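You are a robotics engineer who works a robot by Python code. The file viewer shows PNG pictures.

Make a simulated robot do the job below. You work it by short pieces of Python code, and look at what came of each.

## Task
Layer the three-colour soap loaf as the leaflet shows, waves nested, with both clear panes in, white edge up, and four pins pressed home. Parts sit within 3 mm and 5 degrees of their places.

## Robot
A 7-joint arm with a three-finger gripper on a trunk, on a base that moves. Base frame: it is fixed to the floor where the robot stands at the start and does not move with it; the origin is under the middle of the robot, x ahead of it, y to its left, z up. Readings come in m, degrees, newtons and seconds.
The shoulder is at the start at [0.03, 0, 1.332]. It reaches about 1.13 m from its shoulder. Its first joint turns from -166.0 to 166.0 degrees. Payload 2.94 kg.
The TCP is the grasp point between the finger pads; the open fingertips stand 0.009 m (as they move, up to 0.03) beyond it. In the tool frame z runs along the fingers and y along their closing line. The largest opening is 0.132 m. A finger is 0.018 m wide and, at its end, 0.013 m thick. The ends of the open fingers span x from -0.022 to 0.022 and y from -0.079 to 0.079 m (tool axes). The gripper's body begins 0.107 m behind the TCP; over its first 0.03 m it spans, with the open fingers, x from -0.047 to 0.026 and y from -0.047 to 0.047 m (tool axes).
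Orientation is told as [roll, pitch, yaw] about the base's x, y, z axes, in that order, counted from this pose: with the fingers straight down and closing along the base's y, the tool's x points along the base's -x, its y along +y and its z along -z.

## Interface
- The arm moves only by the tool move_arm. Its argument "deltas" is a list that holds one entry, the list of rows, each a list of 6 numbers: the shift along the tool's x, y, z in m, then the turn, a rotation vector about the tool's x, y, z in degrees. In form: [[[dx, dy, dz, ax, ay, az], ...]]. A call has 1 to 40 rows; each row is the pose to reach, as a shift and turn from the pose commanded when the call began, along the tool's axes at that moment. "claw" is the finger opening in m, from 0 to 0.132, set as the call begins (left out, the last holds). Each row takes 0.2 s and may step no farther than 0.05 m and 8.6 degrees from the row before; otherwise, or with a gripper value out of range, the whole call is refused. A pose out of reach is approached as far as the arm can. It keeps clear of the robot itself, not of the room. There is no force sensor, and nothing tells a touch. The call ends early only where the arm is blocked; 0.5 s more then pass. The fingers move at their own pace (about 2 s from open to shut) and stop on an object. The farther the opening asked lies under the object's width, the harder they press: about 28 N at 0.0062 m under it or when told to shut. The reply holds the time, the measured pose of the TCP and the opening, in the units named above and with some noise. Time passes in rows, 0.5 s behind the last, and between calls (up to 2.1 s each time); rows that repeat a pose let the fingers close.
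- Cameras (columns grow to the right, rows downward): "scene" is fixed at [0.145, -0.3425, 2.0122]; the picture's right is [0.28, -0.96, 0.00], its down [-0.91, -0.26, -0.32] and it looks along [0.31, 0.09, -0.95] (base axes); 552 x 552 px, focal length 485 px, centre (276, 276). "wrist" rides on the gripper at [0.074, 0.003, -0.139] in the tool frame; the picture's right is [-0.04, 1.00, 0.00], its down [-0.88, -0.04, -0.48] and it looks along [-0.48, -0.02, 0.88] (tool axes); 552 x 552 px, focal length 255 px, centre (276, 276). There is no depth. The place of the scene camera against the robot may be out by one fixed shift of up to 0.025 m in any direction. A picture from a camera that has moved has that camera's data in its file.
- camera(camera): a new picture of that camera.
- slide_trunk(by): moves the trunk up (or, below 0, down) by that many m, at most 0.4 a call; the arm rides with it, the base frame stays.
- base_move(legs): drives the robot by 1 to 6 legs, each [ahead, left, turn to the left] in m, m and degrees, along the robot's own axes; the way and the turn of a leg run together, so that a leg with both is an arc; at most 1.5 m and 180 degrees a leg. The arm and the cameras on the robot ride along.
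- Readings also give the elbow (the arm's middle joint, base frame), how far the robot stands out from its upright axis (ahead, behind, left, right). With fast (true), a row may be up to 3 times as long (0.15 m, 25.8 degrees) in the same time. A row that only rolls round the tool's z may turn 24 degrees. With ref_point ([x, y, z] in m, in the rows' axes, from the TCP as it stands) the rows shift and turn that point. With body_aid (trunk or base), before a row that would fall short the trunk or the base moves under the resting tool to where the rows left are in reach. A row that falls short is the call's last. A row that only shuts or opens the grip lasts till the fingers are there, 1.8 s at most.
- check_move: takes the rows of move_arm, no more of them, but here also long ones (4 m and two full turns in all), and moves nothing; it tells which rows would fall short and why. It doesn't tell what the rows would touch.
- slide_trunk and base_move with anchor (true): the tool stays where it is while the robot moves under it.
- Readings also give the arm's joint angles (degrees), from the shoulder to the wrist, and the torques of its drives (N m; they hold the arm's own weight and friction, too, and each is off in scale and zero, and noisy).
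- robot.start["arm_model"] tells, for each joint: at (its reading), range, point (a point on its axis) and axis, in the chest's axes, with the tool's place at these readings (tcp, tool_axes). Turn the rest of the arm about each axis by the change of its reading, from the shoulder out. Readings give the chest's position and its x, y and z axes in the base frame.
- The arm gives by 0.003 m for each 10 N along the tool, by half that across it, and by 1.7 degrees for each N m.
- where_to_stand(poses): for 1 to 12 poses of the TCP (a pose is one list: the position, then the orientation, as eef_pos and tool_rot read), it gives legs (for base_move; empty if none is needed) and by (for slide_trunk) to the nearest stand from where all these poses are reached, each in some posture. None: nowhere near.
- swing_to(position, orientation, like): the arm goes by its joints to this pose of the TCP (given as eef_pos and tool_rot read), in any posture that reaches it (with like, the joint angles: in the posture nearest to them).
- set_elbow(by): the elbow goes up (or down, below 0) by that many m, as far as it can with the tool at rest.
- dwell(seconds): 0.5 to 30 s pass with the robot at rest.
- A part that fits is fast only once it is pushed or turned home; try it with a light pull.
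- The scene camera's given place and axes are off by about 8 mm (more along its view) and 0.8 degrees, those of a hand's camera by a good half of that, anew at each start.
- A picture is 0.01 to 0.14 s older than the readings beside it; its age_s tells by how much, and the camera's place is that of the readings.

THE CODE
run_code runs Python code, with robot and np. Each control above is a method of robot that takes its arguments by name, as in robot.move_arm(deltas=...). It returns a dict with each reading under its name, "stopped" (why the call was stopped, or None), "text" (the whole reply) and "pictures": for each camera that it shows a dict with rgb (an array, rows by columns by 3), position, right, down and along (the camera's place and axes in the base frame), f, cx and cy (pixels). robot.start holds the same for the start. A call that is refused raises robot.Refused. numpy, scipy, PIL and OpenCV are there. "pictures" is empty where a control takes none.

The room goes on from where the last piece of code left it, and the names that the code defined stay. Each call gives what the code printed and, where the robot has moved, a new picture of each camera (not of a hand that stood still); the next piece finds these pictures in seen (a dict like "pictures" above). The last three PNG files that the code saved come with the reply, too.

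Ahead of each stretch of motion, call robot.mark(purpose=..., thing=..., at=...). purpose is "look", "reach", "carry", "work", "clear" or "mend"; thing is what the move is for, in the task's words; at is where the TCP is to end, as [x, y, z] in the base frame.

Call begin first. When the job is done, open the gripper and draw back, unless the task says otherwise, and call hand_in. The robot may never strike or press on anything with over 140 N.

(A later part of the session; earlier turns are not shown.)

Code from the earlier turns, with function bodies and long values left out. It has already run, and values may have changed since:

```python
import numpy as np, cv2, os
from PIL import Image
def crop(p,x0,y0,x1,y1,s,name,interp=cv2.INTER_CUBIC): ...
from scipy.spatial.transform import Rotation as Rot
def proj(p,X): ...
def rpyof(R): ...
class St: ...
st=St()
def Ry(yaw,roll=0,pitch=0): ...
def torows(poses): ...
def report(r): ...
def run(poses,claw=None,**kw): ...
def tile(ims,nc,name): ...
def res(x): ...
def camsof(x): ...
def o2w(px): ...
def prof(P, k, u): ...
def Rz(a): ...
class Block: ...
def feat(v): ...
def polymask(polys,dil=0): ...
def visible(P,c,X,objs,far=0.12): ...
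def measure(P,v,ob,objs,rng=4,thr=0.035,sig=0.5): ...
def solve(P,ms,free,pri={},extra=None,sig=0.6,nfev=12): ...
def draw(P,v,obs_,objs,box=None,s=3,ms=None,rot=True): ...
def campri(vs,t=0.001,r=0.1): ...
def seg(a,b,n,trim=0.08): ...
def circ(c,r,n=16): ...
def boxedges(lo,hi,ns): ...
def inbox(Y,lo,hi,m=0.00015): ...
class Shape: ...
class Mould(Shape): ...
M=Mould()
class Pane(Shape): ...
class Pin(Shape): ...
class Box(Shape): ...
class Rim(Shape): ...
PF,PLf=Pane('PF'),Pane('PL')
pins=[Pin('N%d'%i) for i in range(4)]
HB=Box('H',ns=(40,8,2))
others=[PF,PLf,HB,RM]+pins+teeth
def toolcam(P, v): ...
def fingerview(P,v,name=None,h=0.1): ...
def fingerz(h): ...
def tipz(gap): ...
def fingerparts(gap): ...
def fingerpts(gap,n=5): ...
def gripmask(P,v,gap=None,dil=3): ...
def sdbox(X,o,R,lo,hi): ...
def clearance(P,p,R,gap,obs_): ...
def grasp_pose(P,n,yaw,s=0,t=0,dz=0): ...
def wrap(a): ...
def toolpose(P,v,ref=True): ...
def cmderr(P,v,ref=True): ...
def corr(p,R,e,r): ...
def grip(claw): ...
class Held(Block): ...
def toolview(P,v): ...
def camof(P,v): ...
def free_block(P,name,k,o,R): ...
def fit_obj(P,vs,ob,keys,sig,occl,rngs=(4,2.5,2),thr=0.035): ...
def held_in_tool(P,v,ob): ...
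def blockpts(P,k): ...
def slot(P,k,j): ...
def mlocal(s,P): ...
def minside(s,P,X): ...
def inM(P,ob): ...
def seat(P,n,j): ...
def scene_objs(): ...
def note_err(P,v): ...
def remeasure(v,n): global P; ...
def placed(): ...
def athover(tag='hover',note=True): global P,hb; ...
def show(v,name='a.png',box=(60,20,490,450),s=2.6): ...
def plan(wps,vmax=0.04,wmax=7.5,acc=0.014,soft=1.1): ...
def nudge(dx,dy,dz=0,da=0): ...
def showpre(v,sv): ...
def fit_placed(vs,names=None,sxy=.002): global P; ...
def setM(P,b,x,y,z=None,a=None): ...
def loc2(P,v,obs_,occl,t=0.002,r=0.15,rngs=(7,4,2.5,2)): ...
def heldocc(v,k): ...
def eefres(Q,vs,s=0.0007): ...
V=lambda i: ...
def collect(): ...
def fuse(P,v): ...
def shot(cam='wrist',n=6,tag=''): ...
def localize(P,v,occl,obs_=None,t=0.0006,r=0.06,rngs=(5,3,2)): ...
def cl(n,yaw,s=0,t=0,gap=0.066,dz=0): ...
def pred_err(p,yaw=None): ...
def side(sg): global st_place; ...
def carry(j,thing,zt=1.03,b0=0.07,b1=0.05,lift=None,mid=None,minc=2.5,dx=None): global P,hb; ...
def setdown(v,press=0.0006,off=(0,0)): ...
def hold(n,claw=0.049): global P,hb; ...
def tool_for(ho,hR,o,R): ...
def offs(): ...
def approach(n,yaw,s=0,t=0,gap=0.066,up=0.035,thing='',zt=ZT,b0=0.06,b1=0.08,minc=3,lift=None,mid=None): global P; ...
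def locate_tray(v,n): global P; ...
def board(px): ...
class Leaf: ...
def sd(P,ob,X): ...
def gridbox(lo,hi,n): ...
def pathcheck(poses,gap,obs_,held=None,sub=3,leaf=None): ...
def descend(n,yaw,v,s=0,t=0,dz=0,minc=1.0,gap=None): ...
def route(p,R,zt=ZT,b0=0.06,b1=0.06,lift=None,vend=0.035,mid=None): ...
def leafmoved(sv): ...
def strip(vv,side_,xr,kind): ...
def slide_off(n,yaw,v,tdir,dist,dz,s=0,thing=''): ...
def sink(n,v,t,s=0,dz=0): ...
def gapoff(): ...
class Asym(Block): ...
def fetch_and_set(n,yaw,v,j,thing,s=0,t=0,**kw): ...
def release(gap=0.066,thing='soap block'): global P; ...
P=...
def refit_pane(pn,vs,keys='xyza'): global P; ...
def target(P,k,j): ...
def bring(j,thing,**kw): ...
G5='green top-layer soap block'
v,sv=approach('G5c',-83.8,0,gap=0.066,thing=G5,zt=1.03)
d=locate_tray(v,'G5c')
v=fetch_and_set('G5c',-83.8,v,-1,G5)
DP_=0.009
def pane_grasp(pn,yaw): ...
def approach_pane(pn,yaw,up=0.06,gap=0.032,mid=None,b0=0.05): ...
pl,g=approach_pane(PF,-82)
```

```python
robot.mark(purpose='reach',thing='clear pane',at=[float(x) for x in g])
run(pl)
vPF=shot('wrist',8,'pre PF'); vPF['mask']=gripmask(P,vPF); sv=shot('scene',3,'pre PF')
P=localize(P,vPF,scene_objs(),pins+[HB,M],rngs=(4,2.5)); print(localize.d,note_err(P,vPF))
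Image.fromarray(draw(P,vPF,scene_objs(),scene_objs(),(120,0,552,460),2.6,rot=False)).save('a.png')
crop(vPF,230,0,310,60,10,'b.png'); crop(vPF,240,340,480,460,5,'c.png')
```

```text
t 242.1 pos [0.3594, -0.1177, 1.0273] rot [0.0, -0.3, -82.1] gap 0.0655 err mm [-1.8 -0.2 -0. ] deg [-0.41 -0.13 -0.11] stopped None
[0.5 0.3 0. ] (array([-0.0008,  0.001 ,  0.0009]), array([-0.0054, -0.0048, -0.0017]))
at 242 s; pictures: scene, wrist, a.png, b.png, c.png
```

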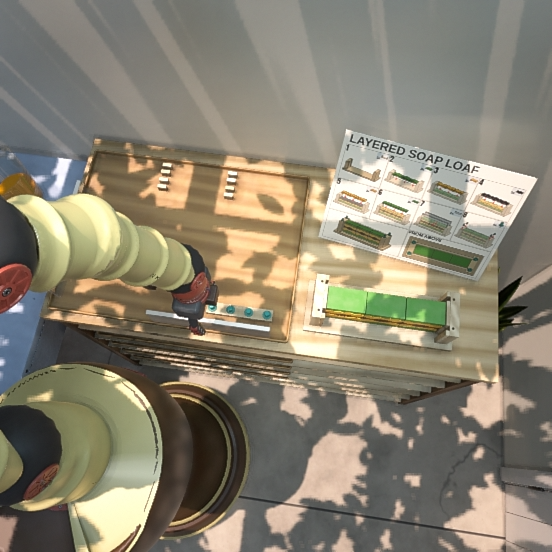

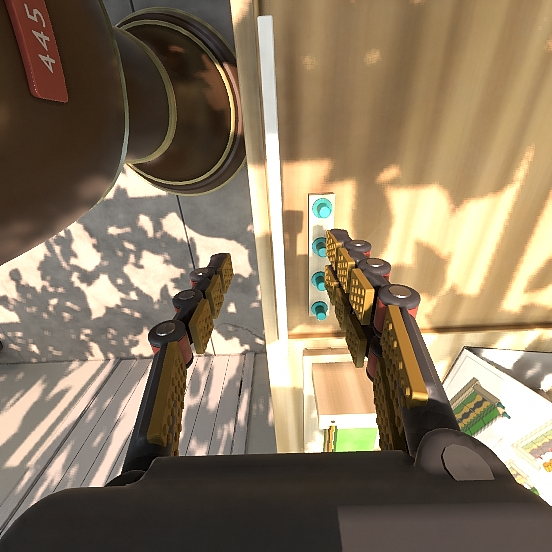

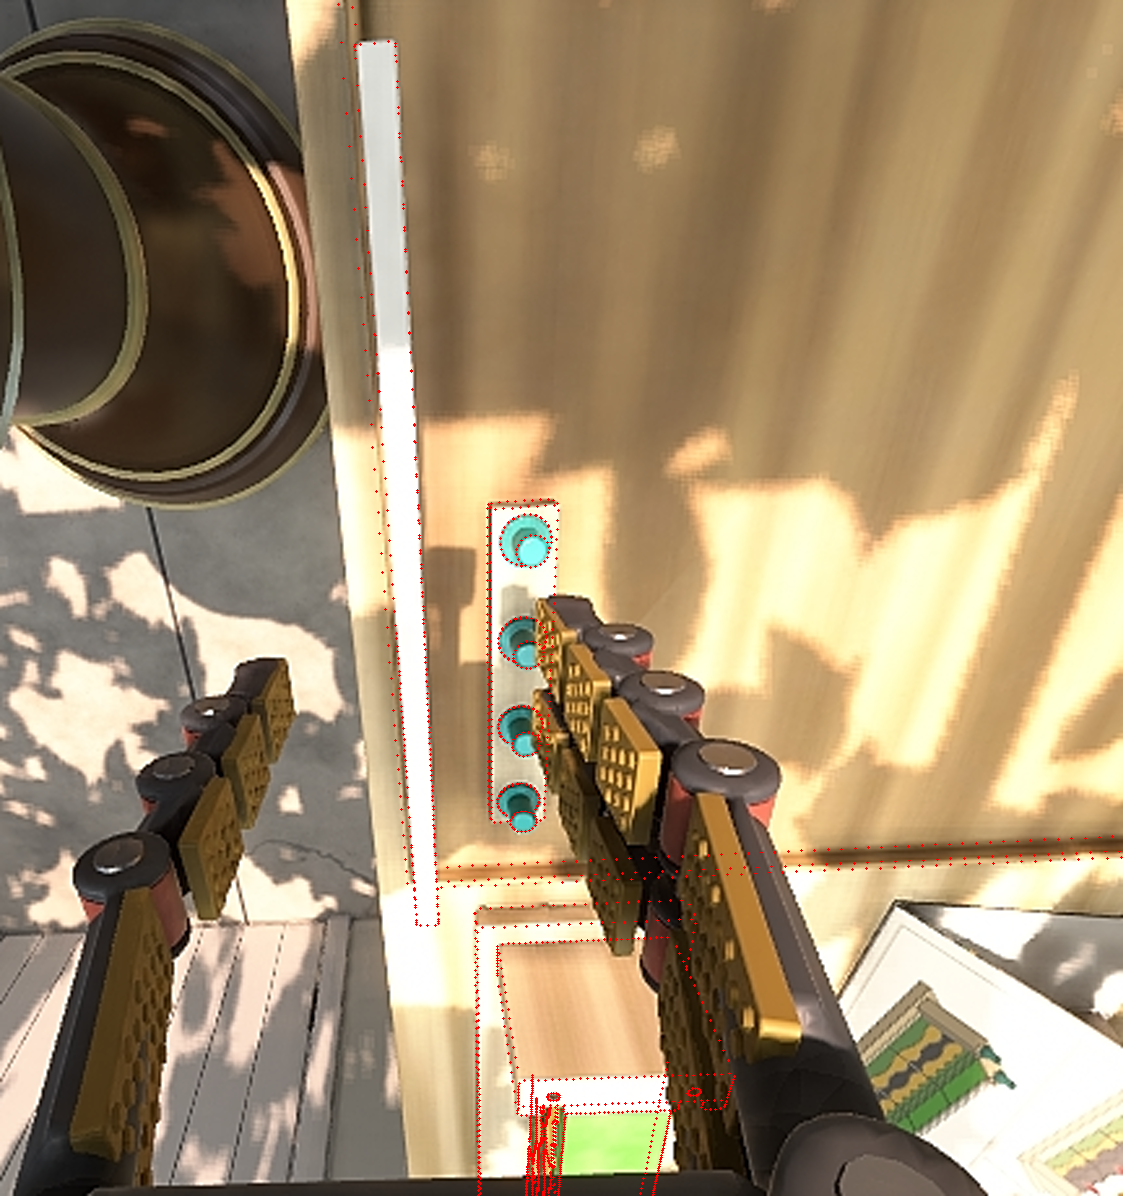

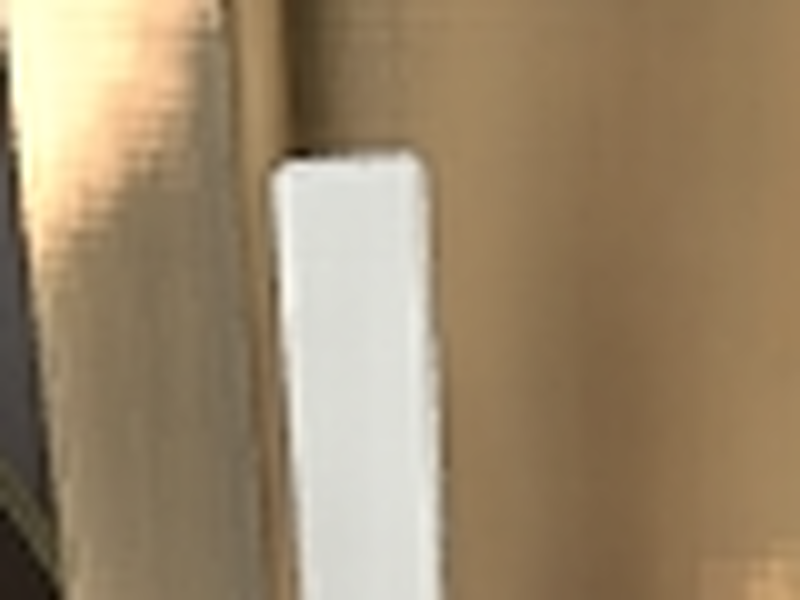

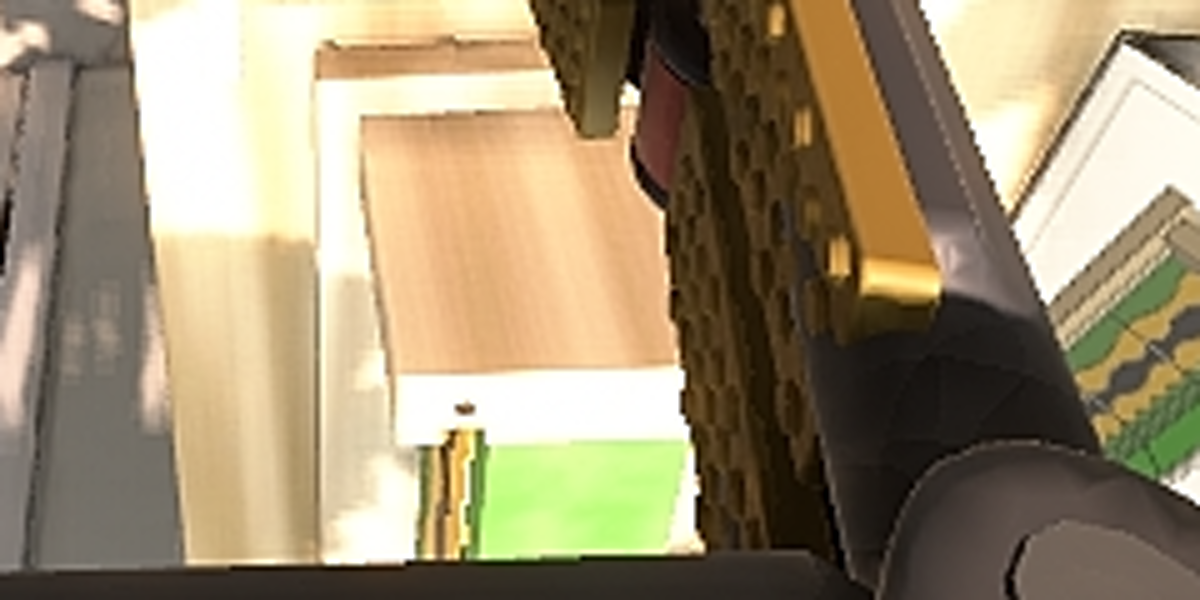

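```python
import inspect
print(st.p, rpyof(st.R), st.claw)
```

```text
[ 0.3612 -0.1175  1.0273] [ -0.0735   0.1273 -81.9865] 0.066
at 242 s; pictures: none, as the robot has not moved
```

```python
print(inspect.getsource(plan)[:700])
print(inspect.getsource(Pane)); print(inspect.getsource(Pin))
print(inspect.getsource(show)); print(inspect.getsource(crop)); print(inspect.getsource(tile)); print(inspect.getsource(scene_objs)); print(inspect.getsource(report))
from PIL import Image
Image.fromarray(draw(P,vPF,[PF]+pins,[PF],box=(0,0,552,552),s=2)).save('a.png')
sv=shot('scene',4,'chk')
Image.fromarray(cv2.resize(sv['rgb'],None,fx=2,fy=2,interpolation=cv2.INTER_CUBIC)).save('b.png')
```

```text
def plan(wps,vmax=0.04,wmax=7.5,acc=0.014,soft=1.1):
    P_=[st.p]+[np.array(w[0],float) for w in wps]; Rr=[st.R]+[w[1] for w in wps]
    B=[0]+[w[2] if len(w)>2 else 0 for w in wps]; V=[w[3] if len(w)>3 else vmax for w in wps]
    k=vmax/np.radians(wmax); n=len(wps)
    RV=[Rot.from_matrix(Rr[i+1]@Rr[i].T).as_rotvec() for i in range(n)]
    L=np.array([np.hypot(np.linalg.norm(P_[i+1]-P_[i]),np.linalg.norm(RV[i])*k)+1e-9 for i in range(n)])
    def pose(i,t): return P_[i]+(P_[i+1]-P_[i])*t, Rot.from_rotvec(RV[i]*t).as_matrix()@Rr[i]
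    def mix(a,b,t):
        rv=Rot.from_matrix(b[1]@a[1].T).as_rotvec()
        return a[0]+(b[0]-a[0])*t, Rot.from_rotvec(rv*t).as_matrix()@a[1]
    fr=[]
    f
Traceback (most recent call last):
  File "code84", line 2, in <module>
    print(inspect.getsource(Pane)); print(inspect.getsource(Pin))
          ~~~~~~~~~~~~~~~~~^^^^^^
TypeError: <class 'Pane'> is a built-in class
at 242 s; pictures: none, as the robot has not moved
```

```python
from PIL import Image
Image.fromarray(draw(P,vPF,[PF]+pins,[PF],box=(0,0,552,552),s=2)).save('a.png')
sv=shot('scene',4,'chk')
Image.fromarray(cv2.resize(sv['rgb'],None,fx=2,fy=2,interpolation=cv2.INTER_CUBIC)).save('b.png')
```

```text
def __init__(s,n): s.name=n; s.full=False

at 242 s; pictures: a.png, b.png
```

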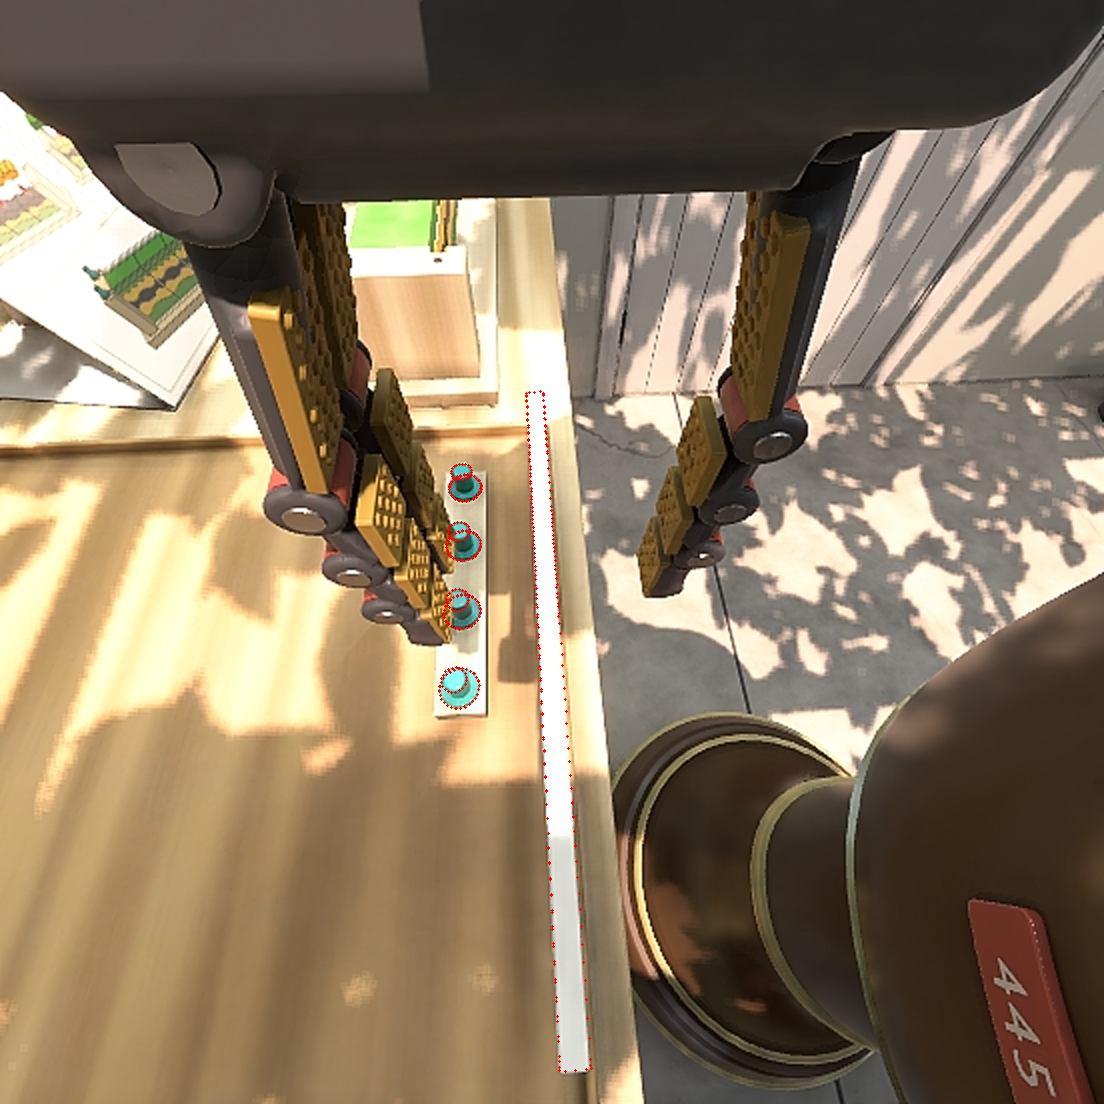

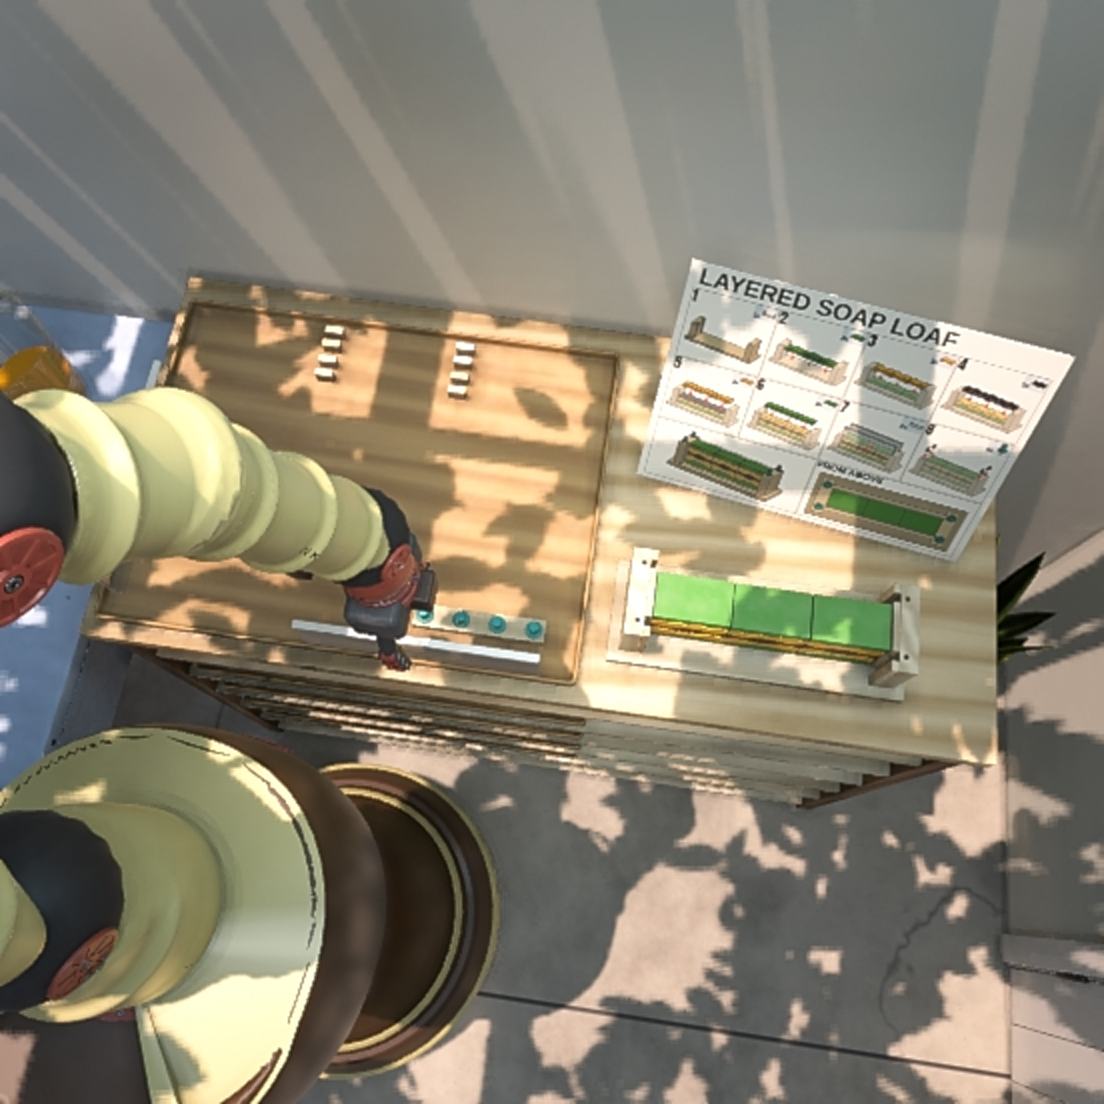

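```python
print({k:round(P[k],4) for k in P if k.startswith('P')})
print({k:round(P[k],4) for k in P if k.startswith('N')})
print({k:round(P[k],4) for k in P if k.startswith('M')})
P0=dict(P)
refit_pane(PF,[vPF],'xya')
print(PF.frame(P)[0],np.degrees(P['PFa']))
c=camof(P,vPF)
o,R=PF.frame(P)
ims=[]
for sgn in (-1,1):
    q=proj(c,(o+R@[sgn*P['PL']/2,0,0])[None])[0].astype(int)
    box=(q[0]-25,max(0,q[1]-25),q[0]+25,min(552,q[1]+25))
    ims.append(draw(P,vPF,[PF],[PF],box=box,s=10))
tile(ims,2,'a.png')
```

```text
{'PFx': np.float64(0.3593), 'PFy': np.float64(-0.1167), 'PFz': np.float64(0.9495), 'PFa': np.float64(1.7121), 'PL': np.float64(0.2867), 'PT': np.float64(0.0097), 'PS': np.float64(0.0041), 'PH': 0.084, 'PLx': np.float64(0.4694), 'PLy': np.float64(0.2922), 'PLz': np.float64(0.95), 'PLa': np.float64(0.1417)}
{'NH': np.float64(0.0179), 'Nr': np.float64(0.0065), 'NR': np.float64(0.0108), 'Nc': np.float64(0.0005), 'N0x': np.float64(0.4079), 'N0y': np.float64(-0.1031), 'N0z': np.float64(0.8808), 'N1x': np.float64(0.414), 'N1y': np.float64(-0.1482), 'N1z': np.float64(0.8797), 'N2x': np.float64(0.4205), 'N2y': np.float64(-0.1928), 'N2z': np.float64(0.8795), 'N3x': np.float64(0.4269), 'N3y': np.float64(-0.2374), 'N3z': np.float64(0.8793)}
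{'Mx': np.float64(0.5065), 'My': np.float64(-0.5002), 'Ma': np.float64(1.7117), 'Mz': np.float64(0.8781), 'Mh': np.float64(0.0858), 'Mi': np.float64(0.1366), 'Mt': np.float64(0.0291), 'Mw': np.float64(0.0518), 'Mg': np.float64(0.0346), 'Mgw': np.float64(0.0116), 'Mgd': np.float64(0.008), 'Mpl': np.float64(0.1797), 'Mpw': np.float64(0.0641), 'Mpt': np.float64(0.0156), 'Mhx': np.float64(0.152), 'Mhy': np.float64(0.0344), 'Mhr': np.float64(0.003), 'Mh2': np.float64(0.0853)}
PF shift [ 0.1  0.4 -2. ]
[ 0.3594 -0.1163  0.9495] 97.98151555425358
at 242 s; pictures: a.png
```

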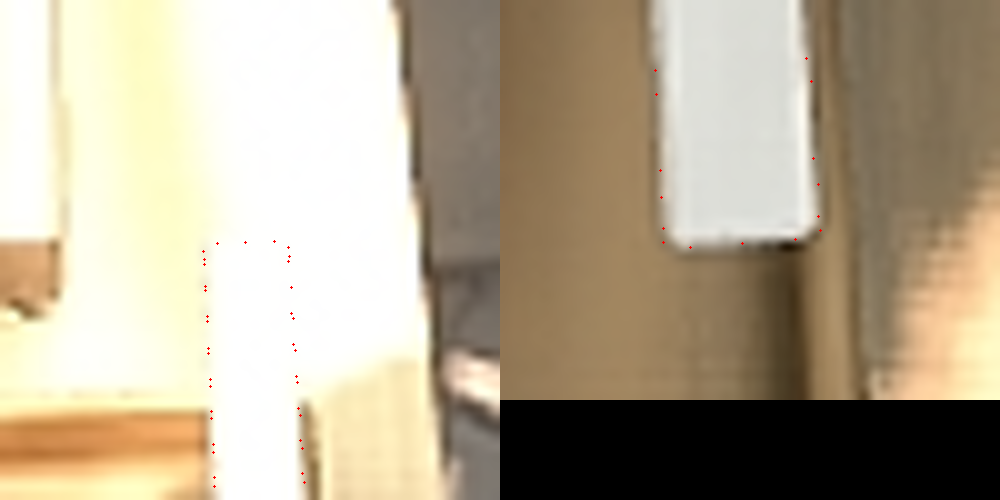

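```python
e,r=cmderr(P,vPF); print(e*1000,np.degrees(r), pred_err(g,-82))
g,Rg=pane_grasp(PF,-82)
g=g+Rg@[0,0.0005,0]
ep,rp=pred_err(g,-82)
e_=0.6*e+0.4*ep; r_=0.6*r+0.4*rp
p,R=corr(g,Rg,e_,r_)
pl=plan([(p,R,0,0.02)])
print(len(pl),p,rpyof(R),pathcheck(pl,0.03,scene_objs()))
robot.mark(purpose='reach',thing='clear pane',at=[float(x) for x in g])
run(pl,0.028)
v=shot('wrist',6,'PF at grasp open'); v['mask']=gripmask(P,v); vPF1=v
Image.fromarray(draw(P,v,[PF]+pins,[PF],box=(0,0,552,552),s=2)).save('a.png')
```

```text
[-0.7834  0.966   0.9358] [-0.3097 -0.2751 -0.0993] (array([-0.0012,  0.0008,  0.0012]), array([-0.0037, -0.0032,  0.0002]))
leaflet clearance (334.5, 'leaflet', 5)
6 [ 0.3608 -0.1171  0.9677] [ -0.1974   0.302  -81.9647] [(10.0, 'PF', 5), (42.9, 'N0', 5), (45.4, 'N1', 5), (60.5, 'H', 5)]
t 243.8 pos [0.3587, -0.1172, 0.9683] rot [-0.4, 0.4, -82.1] gap 0.0276 err mm [-2.1 -0.1  0.6] deg [ 0.07  0.21 -0.13] stopped None
at 244 s; pictures: scene, wrist, a.png
```

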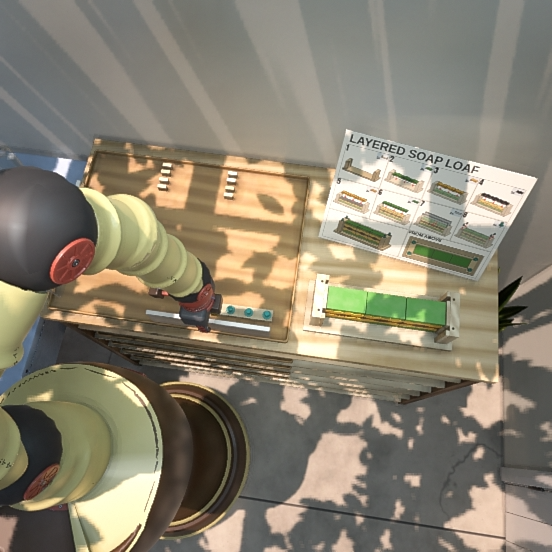

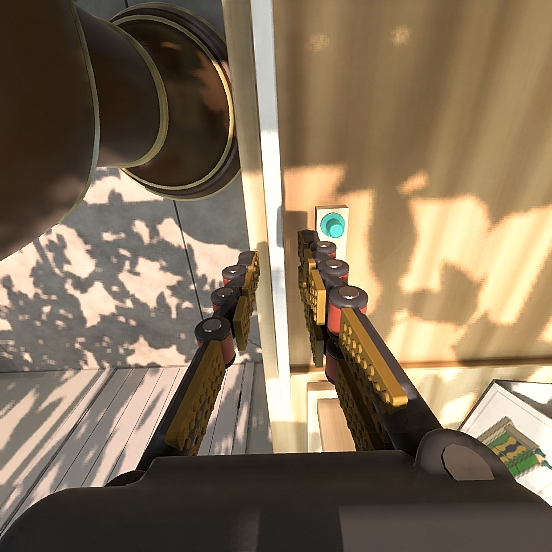

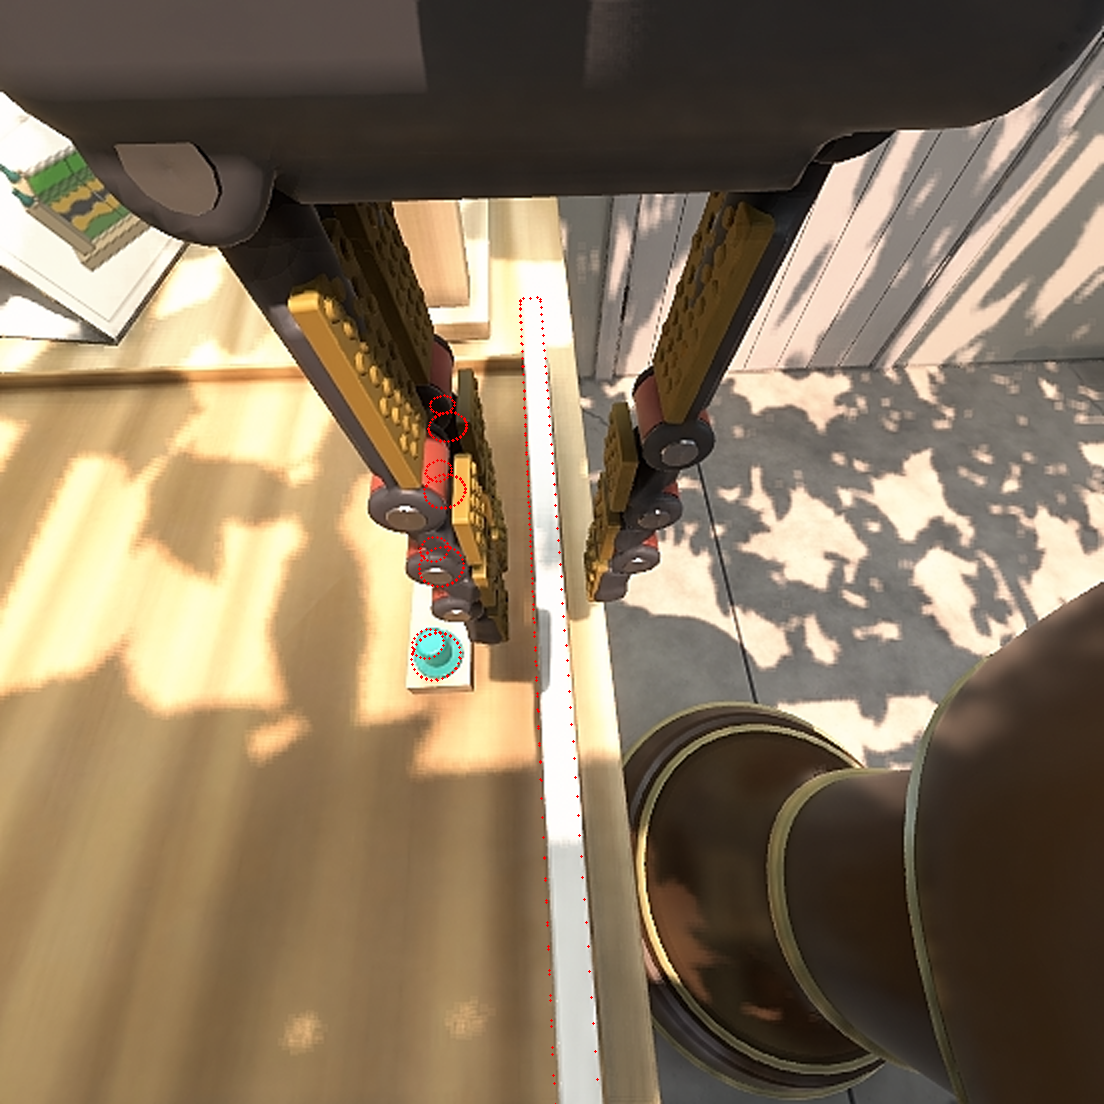

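```python
P=localize(P,vPF1,[PF],obs_=[PF,pins[0],M])
print(localize.d, cmderr(P,vPF1))
o,R=held_in_tool(P,vPF1,PF); print(o*1000, np.degrees(Rot.from_matrix(R).as_rotvec()), R.round(4))
assert abs(o[1]+0.0005)<0.0018
grip(0.002)
v=shot('wrist',6,'PF gripped'); v['mask']=gripmask(P,v); vPF2=v
P=localize(P,vPF2,[PF],obs_=[PF,pins[0],M])
o,R=held_in_tool(P,vPF2,PF); print(o*1000, R.round(4))
Image.fromarray(draw(P,v,[PF]+pins,[PF],box=(160,60,400,420),s=3)).save('a.png')
```

```text
[0.7 0.6 0. ] (array([-0.0002,  0.001 ,  0.0018]), array([-0.0025, -0.001 , -0.0021]))
[-0.0355 -1.1696 20.0211] [179.8395  -0.1019   0.236 ] [[ 0.9999 -0.0012  0.0026]
 [-0.0011 -1.0001 -0.0029]
 [ 0.0026  0.0027 -1.    ]]
t 245.0 pos [0.3587, -0.1174, 0.9679] rot [-0.4, 0.4, -82.1] gap 0.0097 err mm [-2.1 -0.3  0.2] deg [ 0.07  0.21 -0.13] stopped None
[ 0.0692 -0.6872 19.8035] [[ 1.     -0.0005  0.0026]
 [-0.0005 -1.0001 -0.004 ]
 [ 0.0025  0.0038 -1.    ]]
at 245 s; pictures: scene, wrist, a.png
```

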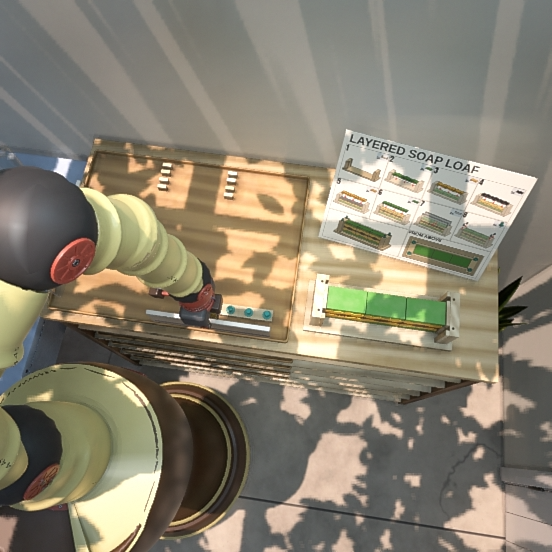

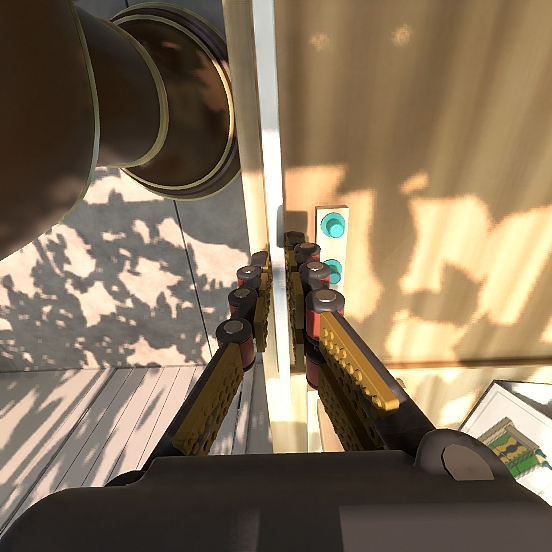

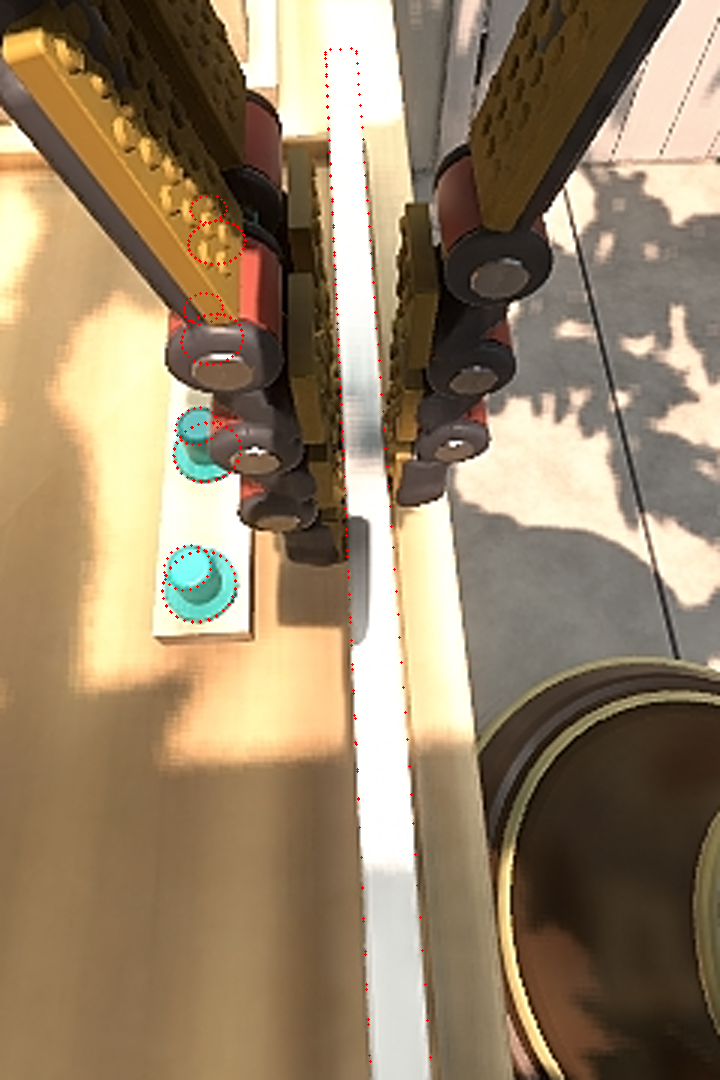

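```python
note_err(P,vPF1)
hp=dict(o=o.copy(),R=R.copy())
def panepts():
    L,T,H=P['PL']/2,P['PT']/2,P['PH']
    a=[(x,y,z) for x in np.linspace(-L,L,60) for y in(-T,T) for z in(-H,)]+[(x,y,z) for x in(-L,L) for y in(-T,T) for z in np.linspace(-H,0,10)]
    return np.array(a)@hp['R'].T+hp['o']
def pane_target(side,dz,flip=False):
    mo,mR=M.frame(P); o=mo+mR@[0,side*0.0345,P['PH']+dz]
    Rp=mR if (mR[:,0]@(st.R@hp['R'])[:,0]>0)!=flip else mR@Rz(np.pi)
    u,_,vt=np.linalg.svd(Rp@hp['R'].T); Rt=u@vt
    return o-Rt@hp['o'],Rt
print(M.frame(P), [o_.name for o_ in others])
side=1
pt,Rt=pane_target(side,P['Mh']+0.006); print(pt,rpyof(Rt))
e,r=pred_err(pt,-82); print(e*1000,np.degrees(r))
p,R=corr(pt,Rt,e,r)
pl=plan([(np.r_[st.p[:2],st.p[2]+0.012],st.R,0.006,0.012),(np.r_[st.p[:2]+[0.002,-0.005],1.094],st.R,0.05,0.04),(np.r_[p[:2],1.09],R,0.012,0.04),(p,R,0,0.015)],vmax=0.04,acc=0.010)
print(len(pl),pathcheck(pl,0.0097,[x for x in scene_objs() if x is not PF],panepts()))
print(robot.check_move(deltas=[torows(pl)])['text'])
print(np.array([q[0] for q in pl]))
```

```text
(array([ 0.5065, -0.5002,  0.8781]), array([[-0.1404, -0.9901,  0.    ],
       [ 0.9901, -0.1404,  0.    ],
       [ 0.    ,  0.    ,  1.    ]])) ['PF', 'PL', 'H', 'rim', 'N0', 'N1', 'N2', 'N3', 'K0', 'K1', 'K2', 'K3', 'K4', 'K5', 'K6', 'K7']
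[ 0.4731 -0.505   1.0736] [ -0.2237   0.1447 -81.9567]
[-1.1591  0.6892  1.686 ] [-0.1226 -0.1399  0.078 ]
leaflet clearance (197.4, 'leaflet', 18)
19 [(2.1, 'rim', 0), (5.6, 'mould', 18), (9.8, 'G5cm', 18), (10.3, 'G5am', 18)]
every row is in reach
[[ 0.3608 -0.1171  0.9743]
 [ 0.361  -0.1176  0.9901]
 [ 0.3614 -0.1187  1.0151]
 [ 0.3621 -0.1203  1.0494]
 [ 0.3667 -0.1356  1.0833]
 [ 0.3769 -0.1705  1.0935]
 [ 0.3876 -0.2074  1.0931]
 [ 0.3983 -0.2444  1.0927]
 [ 0.4091 -0.2813  1.0923]
 [ 0.4198 -0.3183  1.092 ]
 [ 0.4306 -0.3552  1.0916]
 [ 0.4413 -0.3922  1.0912]
 [ 0.452  -0.4291  1.0908]
 [ 0.4621 -0.4636  1.0904]
 [ 0.4696 -0.4895  1.0902]
 [ 0.4739 -0.5045  1.0846]
 [ 0.4743 -0.5057  1.0761]
 [ 0.4743 -0.5057  1.073 ]
 [ 0.4743 -0.5057  1.072 ]]
at 245 s; pictures: scene, wrist
```

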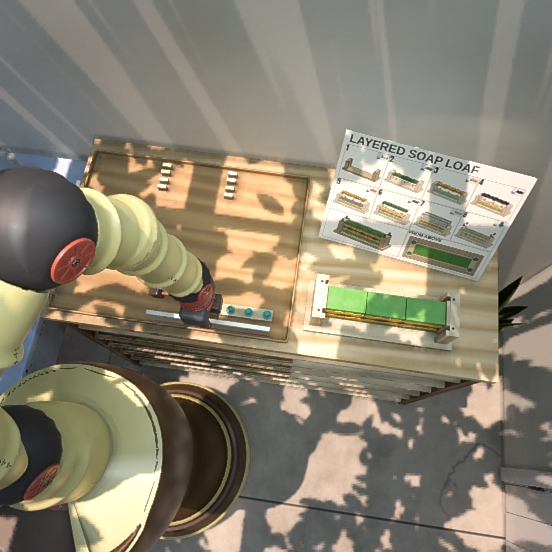

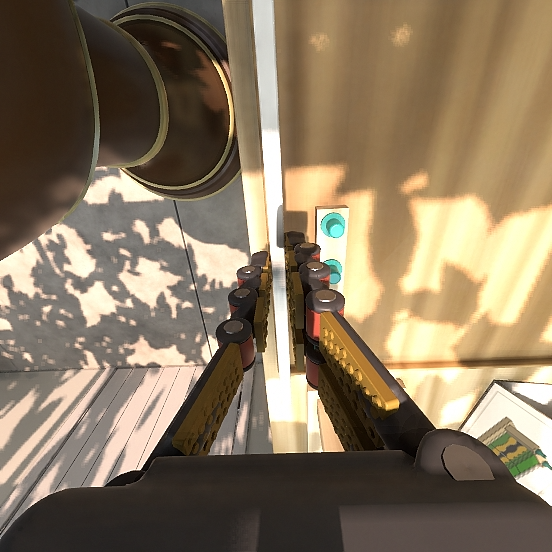

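```python
pl=plan([(np.r_[st.p[:2]+[0.001,0],st.p[2]+0.014],st.R,0.006,0.012),(np.r_[st.p[:2]+[0.006,-0.005],1.096],st.R,0.05,0.04),(np.r_[p[:2],1.092],R,0.014,0.04),(p,R,0,0.015)],vmax=0.04,acc=0.010)
print(len(pl),pathcheck(pl,0.0097,[x for x in scene_objs() if x is not PF],panepts()))
robot.mark(purpose='carry',thing='clear pane',at=[float(x) for x in pane_target(side,0.008)[0]])
run(pl)
v=shot('wrist',8,'PF hover'); v['mask']=gripmask(P,v); vH=v
sv=shot('scene',6,'PF hover')
def sethp(P,v,pn):
    tp,tR=toolpose(P,v); o=tp+tR@hp['o']; Rp=tR@hp['R']; n=pn.name
    a=np.arctan2(Rp[1,0],Rp[0,0]); rv=Rot.from_matrix(Rz(a).T@Rp).as_rotvec()
    P.update({n+'x':o[0],n+'y':o[1],n+'z':o[2],n+'a':a,n+'r':rv[0],n+'p':rv[1]})
sethp(P,v,PF)
ob=[M,PF]+placed()
Image.fromarray(draw(P,v,ob,ob,box=(150,0,450,450),s=2.6)).save('a.png')
crop(sv,280,240,480,360,5,'b.png')
```

```text
leaflet clearance (197.4, 'leaflet', 18)
19 [(2.3, 'rim', 0), (5.6, 'mould', 18), (9.8, 'G5cm', 18), (10.3, 'G5am', 18)]
t 249.8 pos [0.4738, -0.5035, 1.0712] rot [-0.3, 0.3, -82.0] gap 0.0097 err mm [-0.5  2.2 -0.8] deg [ 0.02 -0.04  0.03] stopped None
at 250 s; pictures: scene, wrist, a.png, b.png
```

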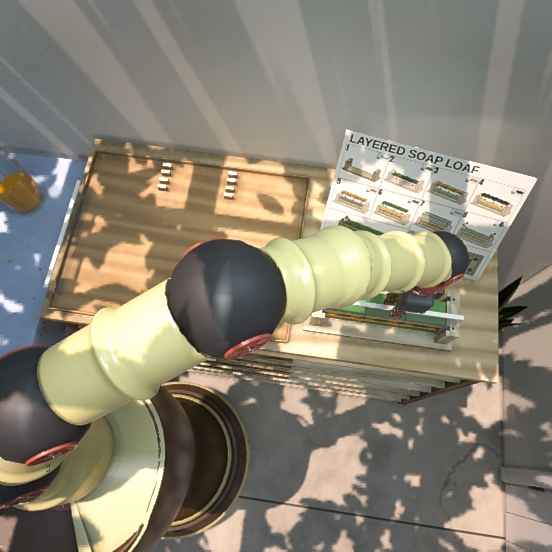

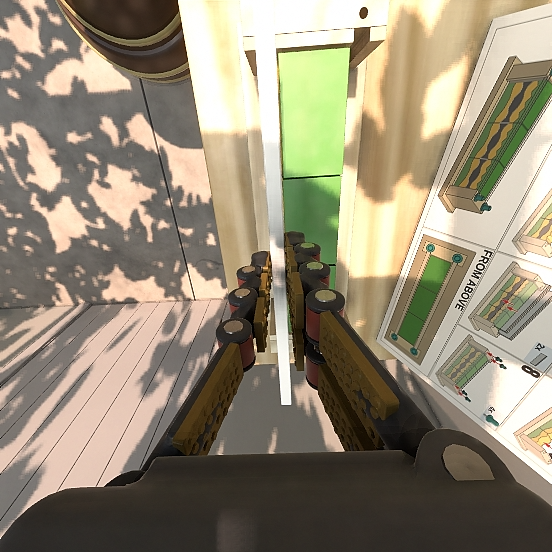

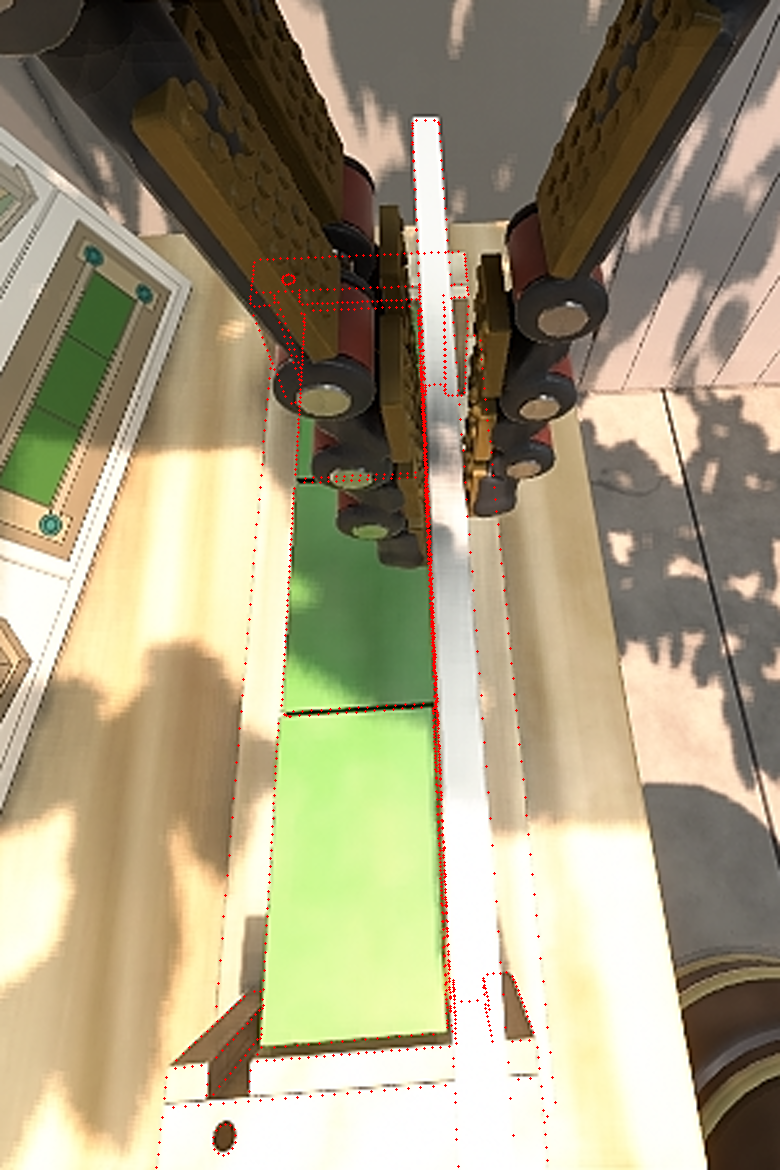

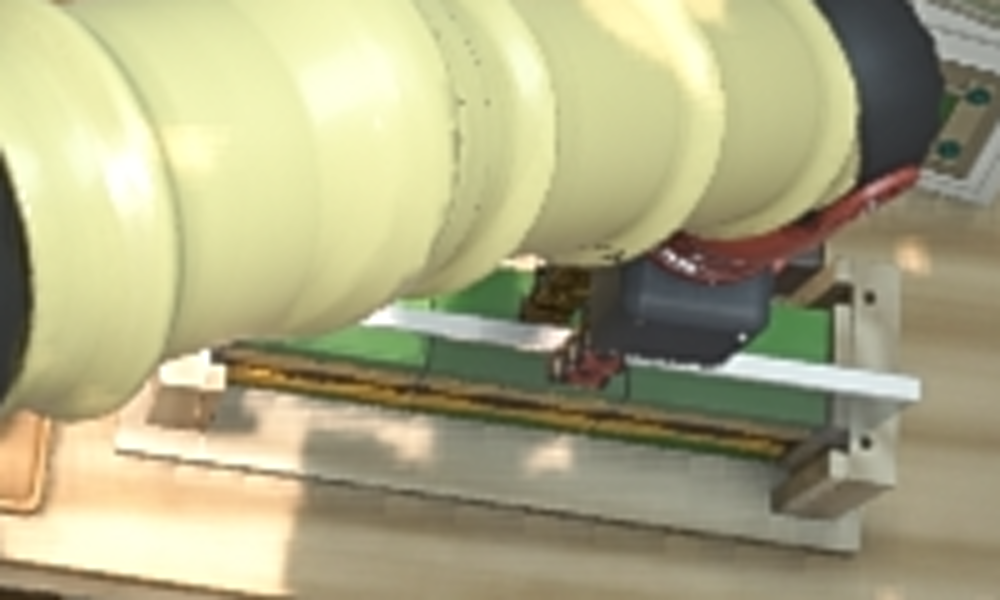

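```python
ob=[M,PF]+placed()
P=localize(P,vH,ob); print('loc',localize.d,[np.round(x*1000,2) for x in cmderr(P,vH)])
sethp(P,vH,PF)
def pane_report(P,pn,side):
    o,R=pn.frame(P); mo,mR=M.frame(P); out=[]
    for s in(-1,1):
        for z in(0,-P['PH']):
            q=mR.T@(o+R@[s*P['PL']/2,0,z]-mo); out.append(q*1000)
    out=np.array(out); out=out[np.lexsort((-out[:,2],np.sign(out[:,0])))]
    print('ends (right top, right bottom, left top, left bottom) in mould frame\n',np.round(out,2)); return out
pane_report(P,PF,1)
Q=fit_obj(P,[vH],PF,'xyzap',[0.001,0.001,0.0005,0.005,0.005],[PF],rngs=(3,2,2),thr=0.03); print(fit_obj.q)
pane_report(Q,PF,1); o,R=held_in_tool(Q,vH,PF); print(o*1000,R.round(4))
ims=[draw(Q,vH,ob,ob,box=(230,0,390,90),s=7,rot=False),draw(Q,vH,ob,ob,box=(250,320,320,410),s=7,rot=False)]
tile(ims,1,'a.png')
```

```text
loc [-0.2  0.2  0.6] [array([-0.65,  1.4 ,  0.76]), array([-0.71, -6.41,  0.5 ])]
ends (right top, right bottom, left top, left bottom) in mould frame
 [[-142.7    33.93  174.71]
 [-142.62   33.59   90.71]
 [ 143.99   33.68  174.95]
 [ 144.06   33.34   90.95]]
(96, 0.28)
ends (right top, right bottom, left top, left bottom) in mould frame
 [[-143.24   33.91  175.24]
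 [-143.38   33.56   91.24]
 [ 143.44   33.33  174.79]
 [ 143.31   32.98   90.79]]
[-0.4765 -0.4899 19.6183] [[ 1.0001  0.0007  0.0049]
 [ 0.0007 -1.     -0.004 ]
 [ 0.005   0.0038 -1.    ]]
at 250 s; pictures: a.png
```

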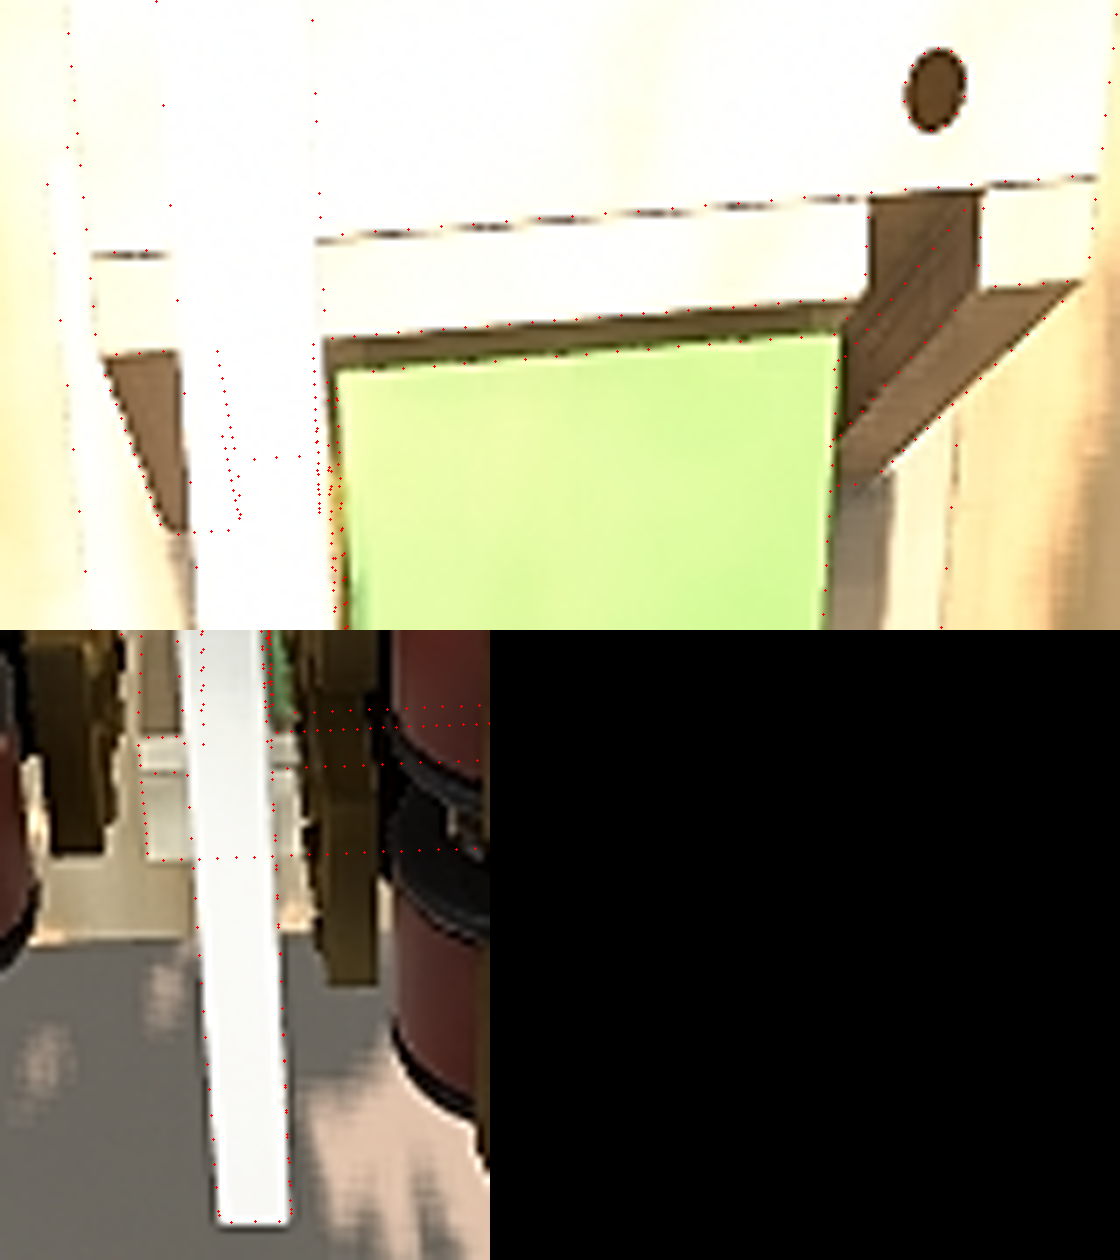

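```python
hp0=dict(hp)
o2,R2=held_in_tool(Q,vH,PF)
mo,mR=M.frame(P)
d=mR@[-0.00035,0.00105,0]
R1=Rz(np.radians(0.09))@Rot.from_rotvec(-0.0015*mR[:,0]*0).as_matrix()@st.R
p1=st.p+d+[0,0,-0.002]; p2=st.p+d+[0,0,-0.0095]
pl=[(st.p+0.7*d+[0,0,-0.001],R1),(p1,R1),(p1+[0,0,-0.0012],R1),(p1+[0,0,-0.003],R1),(p1+[0,0,-0.005],R1),(p1+[0,0,-0.0068],R1),(p2,R1)]
tq0=np.array(st.last['joint_torques']) if 'joint_torques' in st.last else None
print([k for k in st.last])
run(pl)
v=shot('wrist',8,'PF entered'); v['mask']=gripmask(P,v); vH2=v
sethp(P,v,PF)
P=localize(P,v,ob); print('loc',localize.d,[np.round(x*1000,2) for x in cmderr(P,v)])
sethp(P,v,PF); pane_report(P,PF,1)
Q=fit_obj(P,[v],PF,'xyzap',[0.001,0.001,0.0005,0.005,0.01],[PF],rngs=(4,2,2),thr=0.03); print(fit_obj.q)
pane_report(Q,PF,1); o,R=held_in_tool(Q,v,PF); print(o*1000,R.round(4))
ims=[draw(Q,v,ob,ob,box=(230,0,390,90),s=7,rot=False),draw(Q,v,ob,ob,box=(250,320,320,410),s=7,rot=False)]
tile(ims,1,'a.png')
sv=shot('scene',6,'PF entered'); crop(sv,280,240,480,360,5,'b.png')
```

```text
['stopped', 'text', 't', 'eef_pos', 'tool_rot', 'finger_gap', 'joint angles', 'joint torques', 'elbow', "joints allow a turn about the tool's z of", 'trunk travel left (down, up)', 'robot x, y, heading', 'stands out', 'chest position', 'chest axes', 'pictures']
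t 251.5 pos [0.4703, -0.5067, 1.0634] rot [-0.1, 0.3, -82.1] gap 0.0097 err mm [-3.  -0.5  0.9] deg [ 0.05 -0.24 -0.16] stopped None
loc [0.1 0.  0.6] [array([-1.11,  0.5 ,  1.84]), array([-0.4 , -7.95,  0.21])]
ends (right top, right bottom, left top, left bottom) in mould frame
 [[-143.87   35.36  166.26]
 [-143.79   34.89   82.26]
 [ 142.81   35.47  166.53]
 [ 142.89   34.99   82.53]]
(102, 0.47)
ends (right top, right bottom, left top, left bottom) in mould frame
 [[-144.24   35.33  167.15]
 [-144.61   34.86   83.15]
 [ 142.44   35.12  165.89]
 [ 142.07   34.65   81.89]]
[-0.3026 -0.4969 19.6808] [[ 0.9999  0.0006  0.0079]
 [ 0.0007 -1.     -0.0039]
 [ 0.0079  0.0039 -1.    ]]
at 252 s; pictures: scene, wrist, a.png, b.png
```

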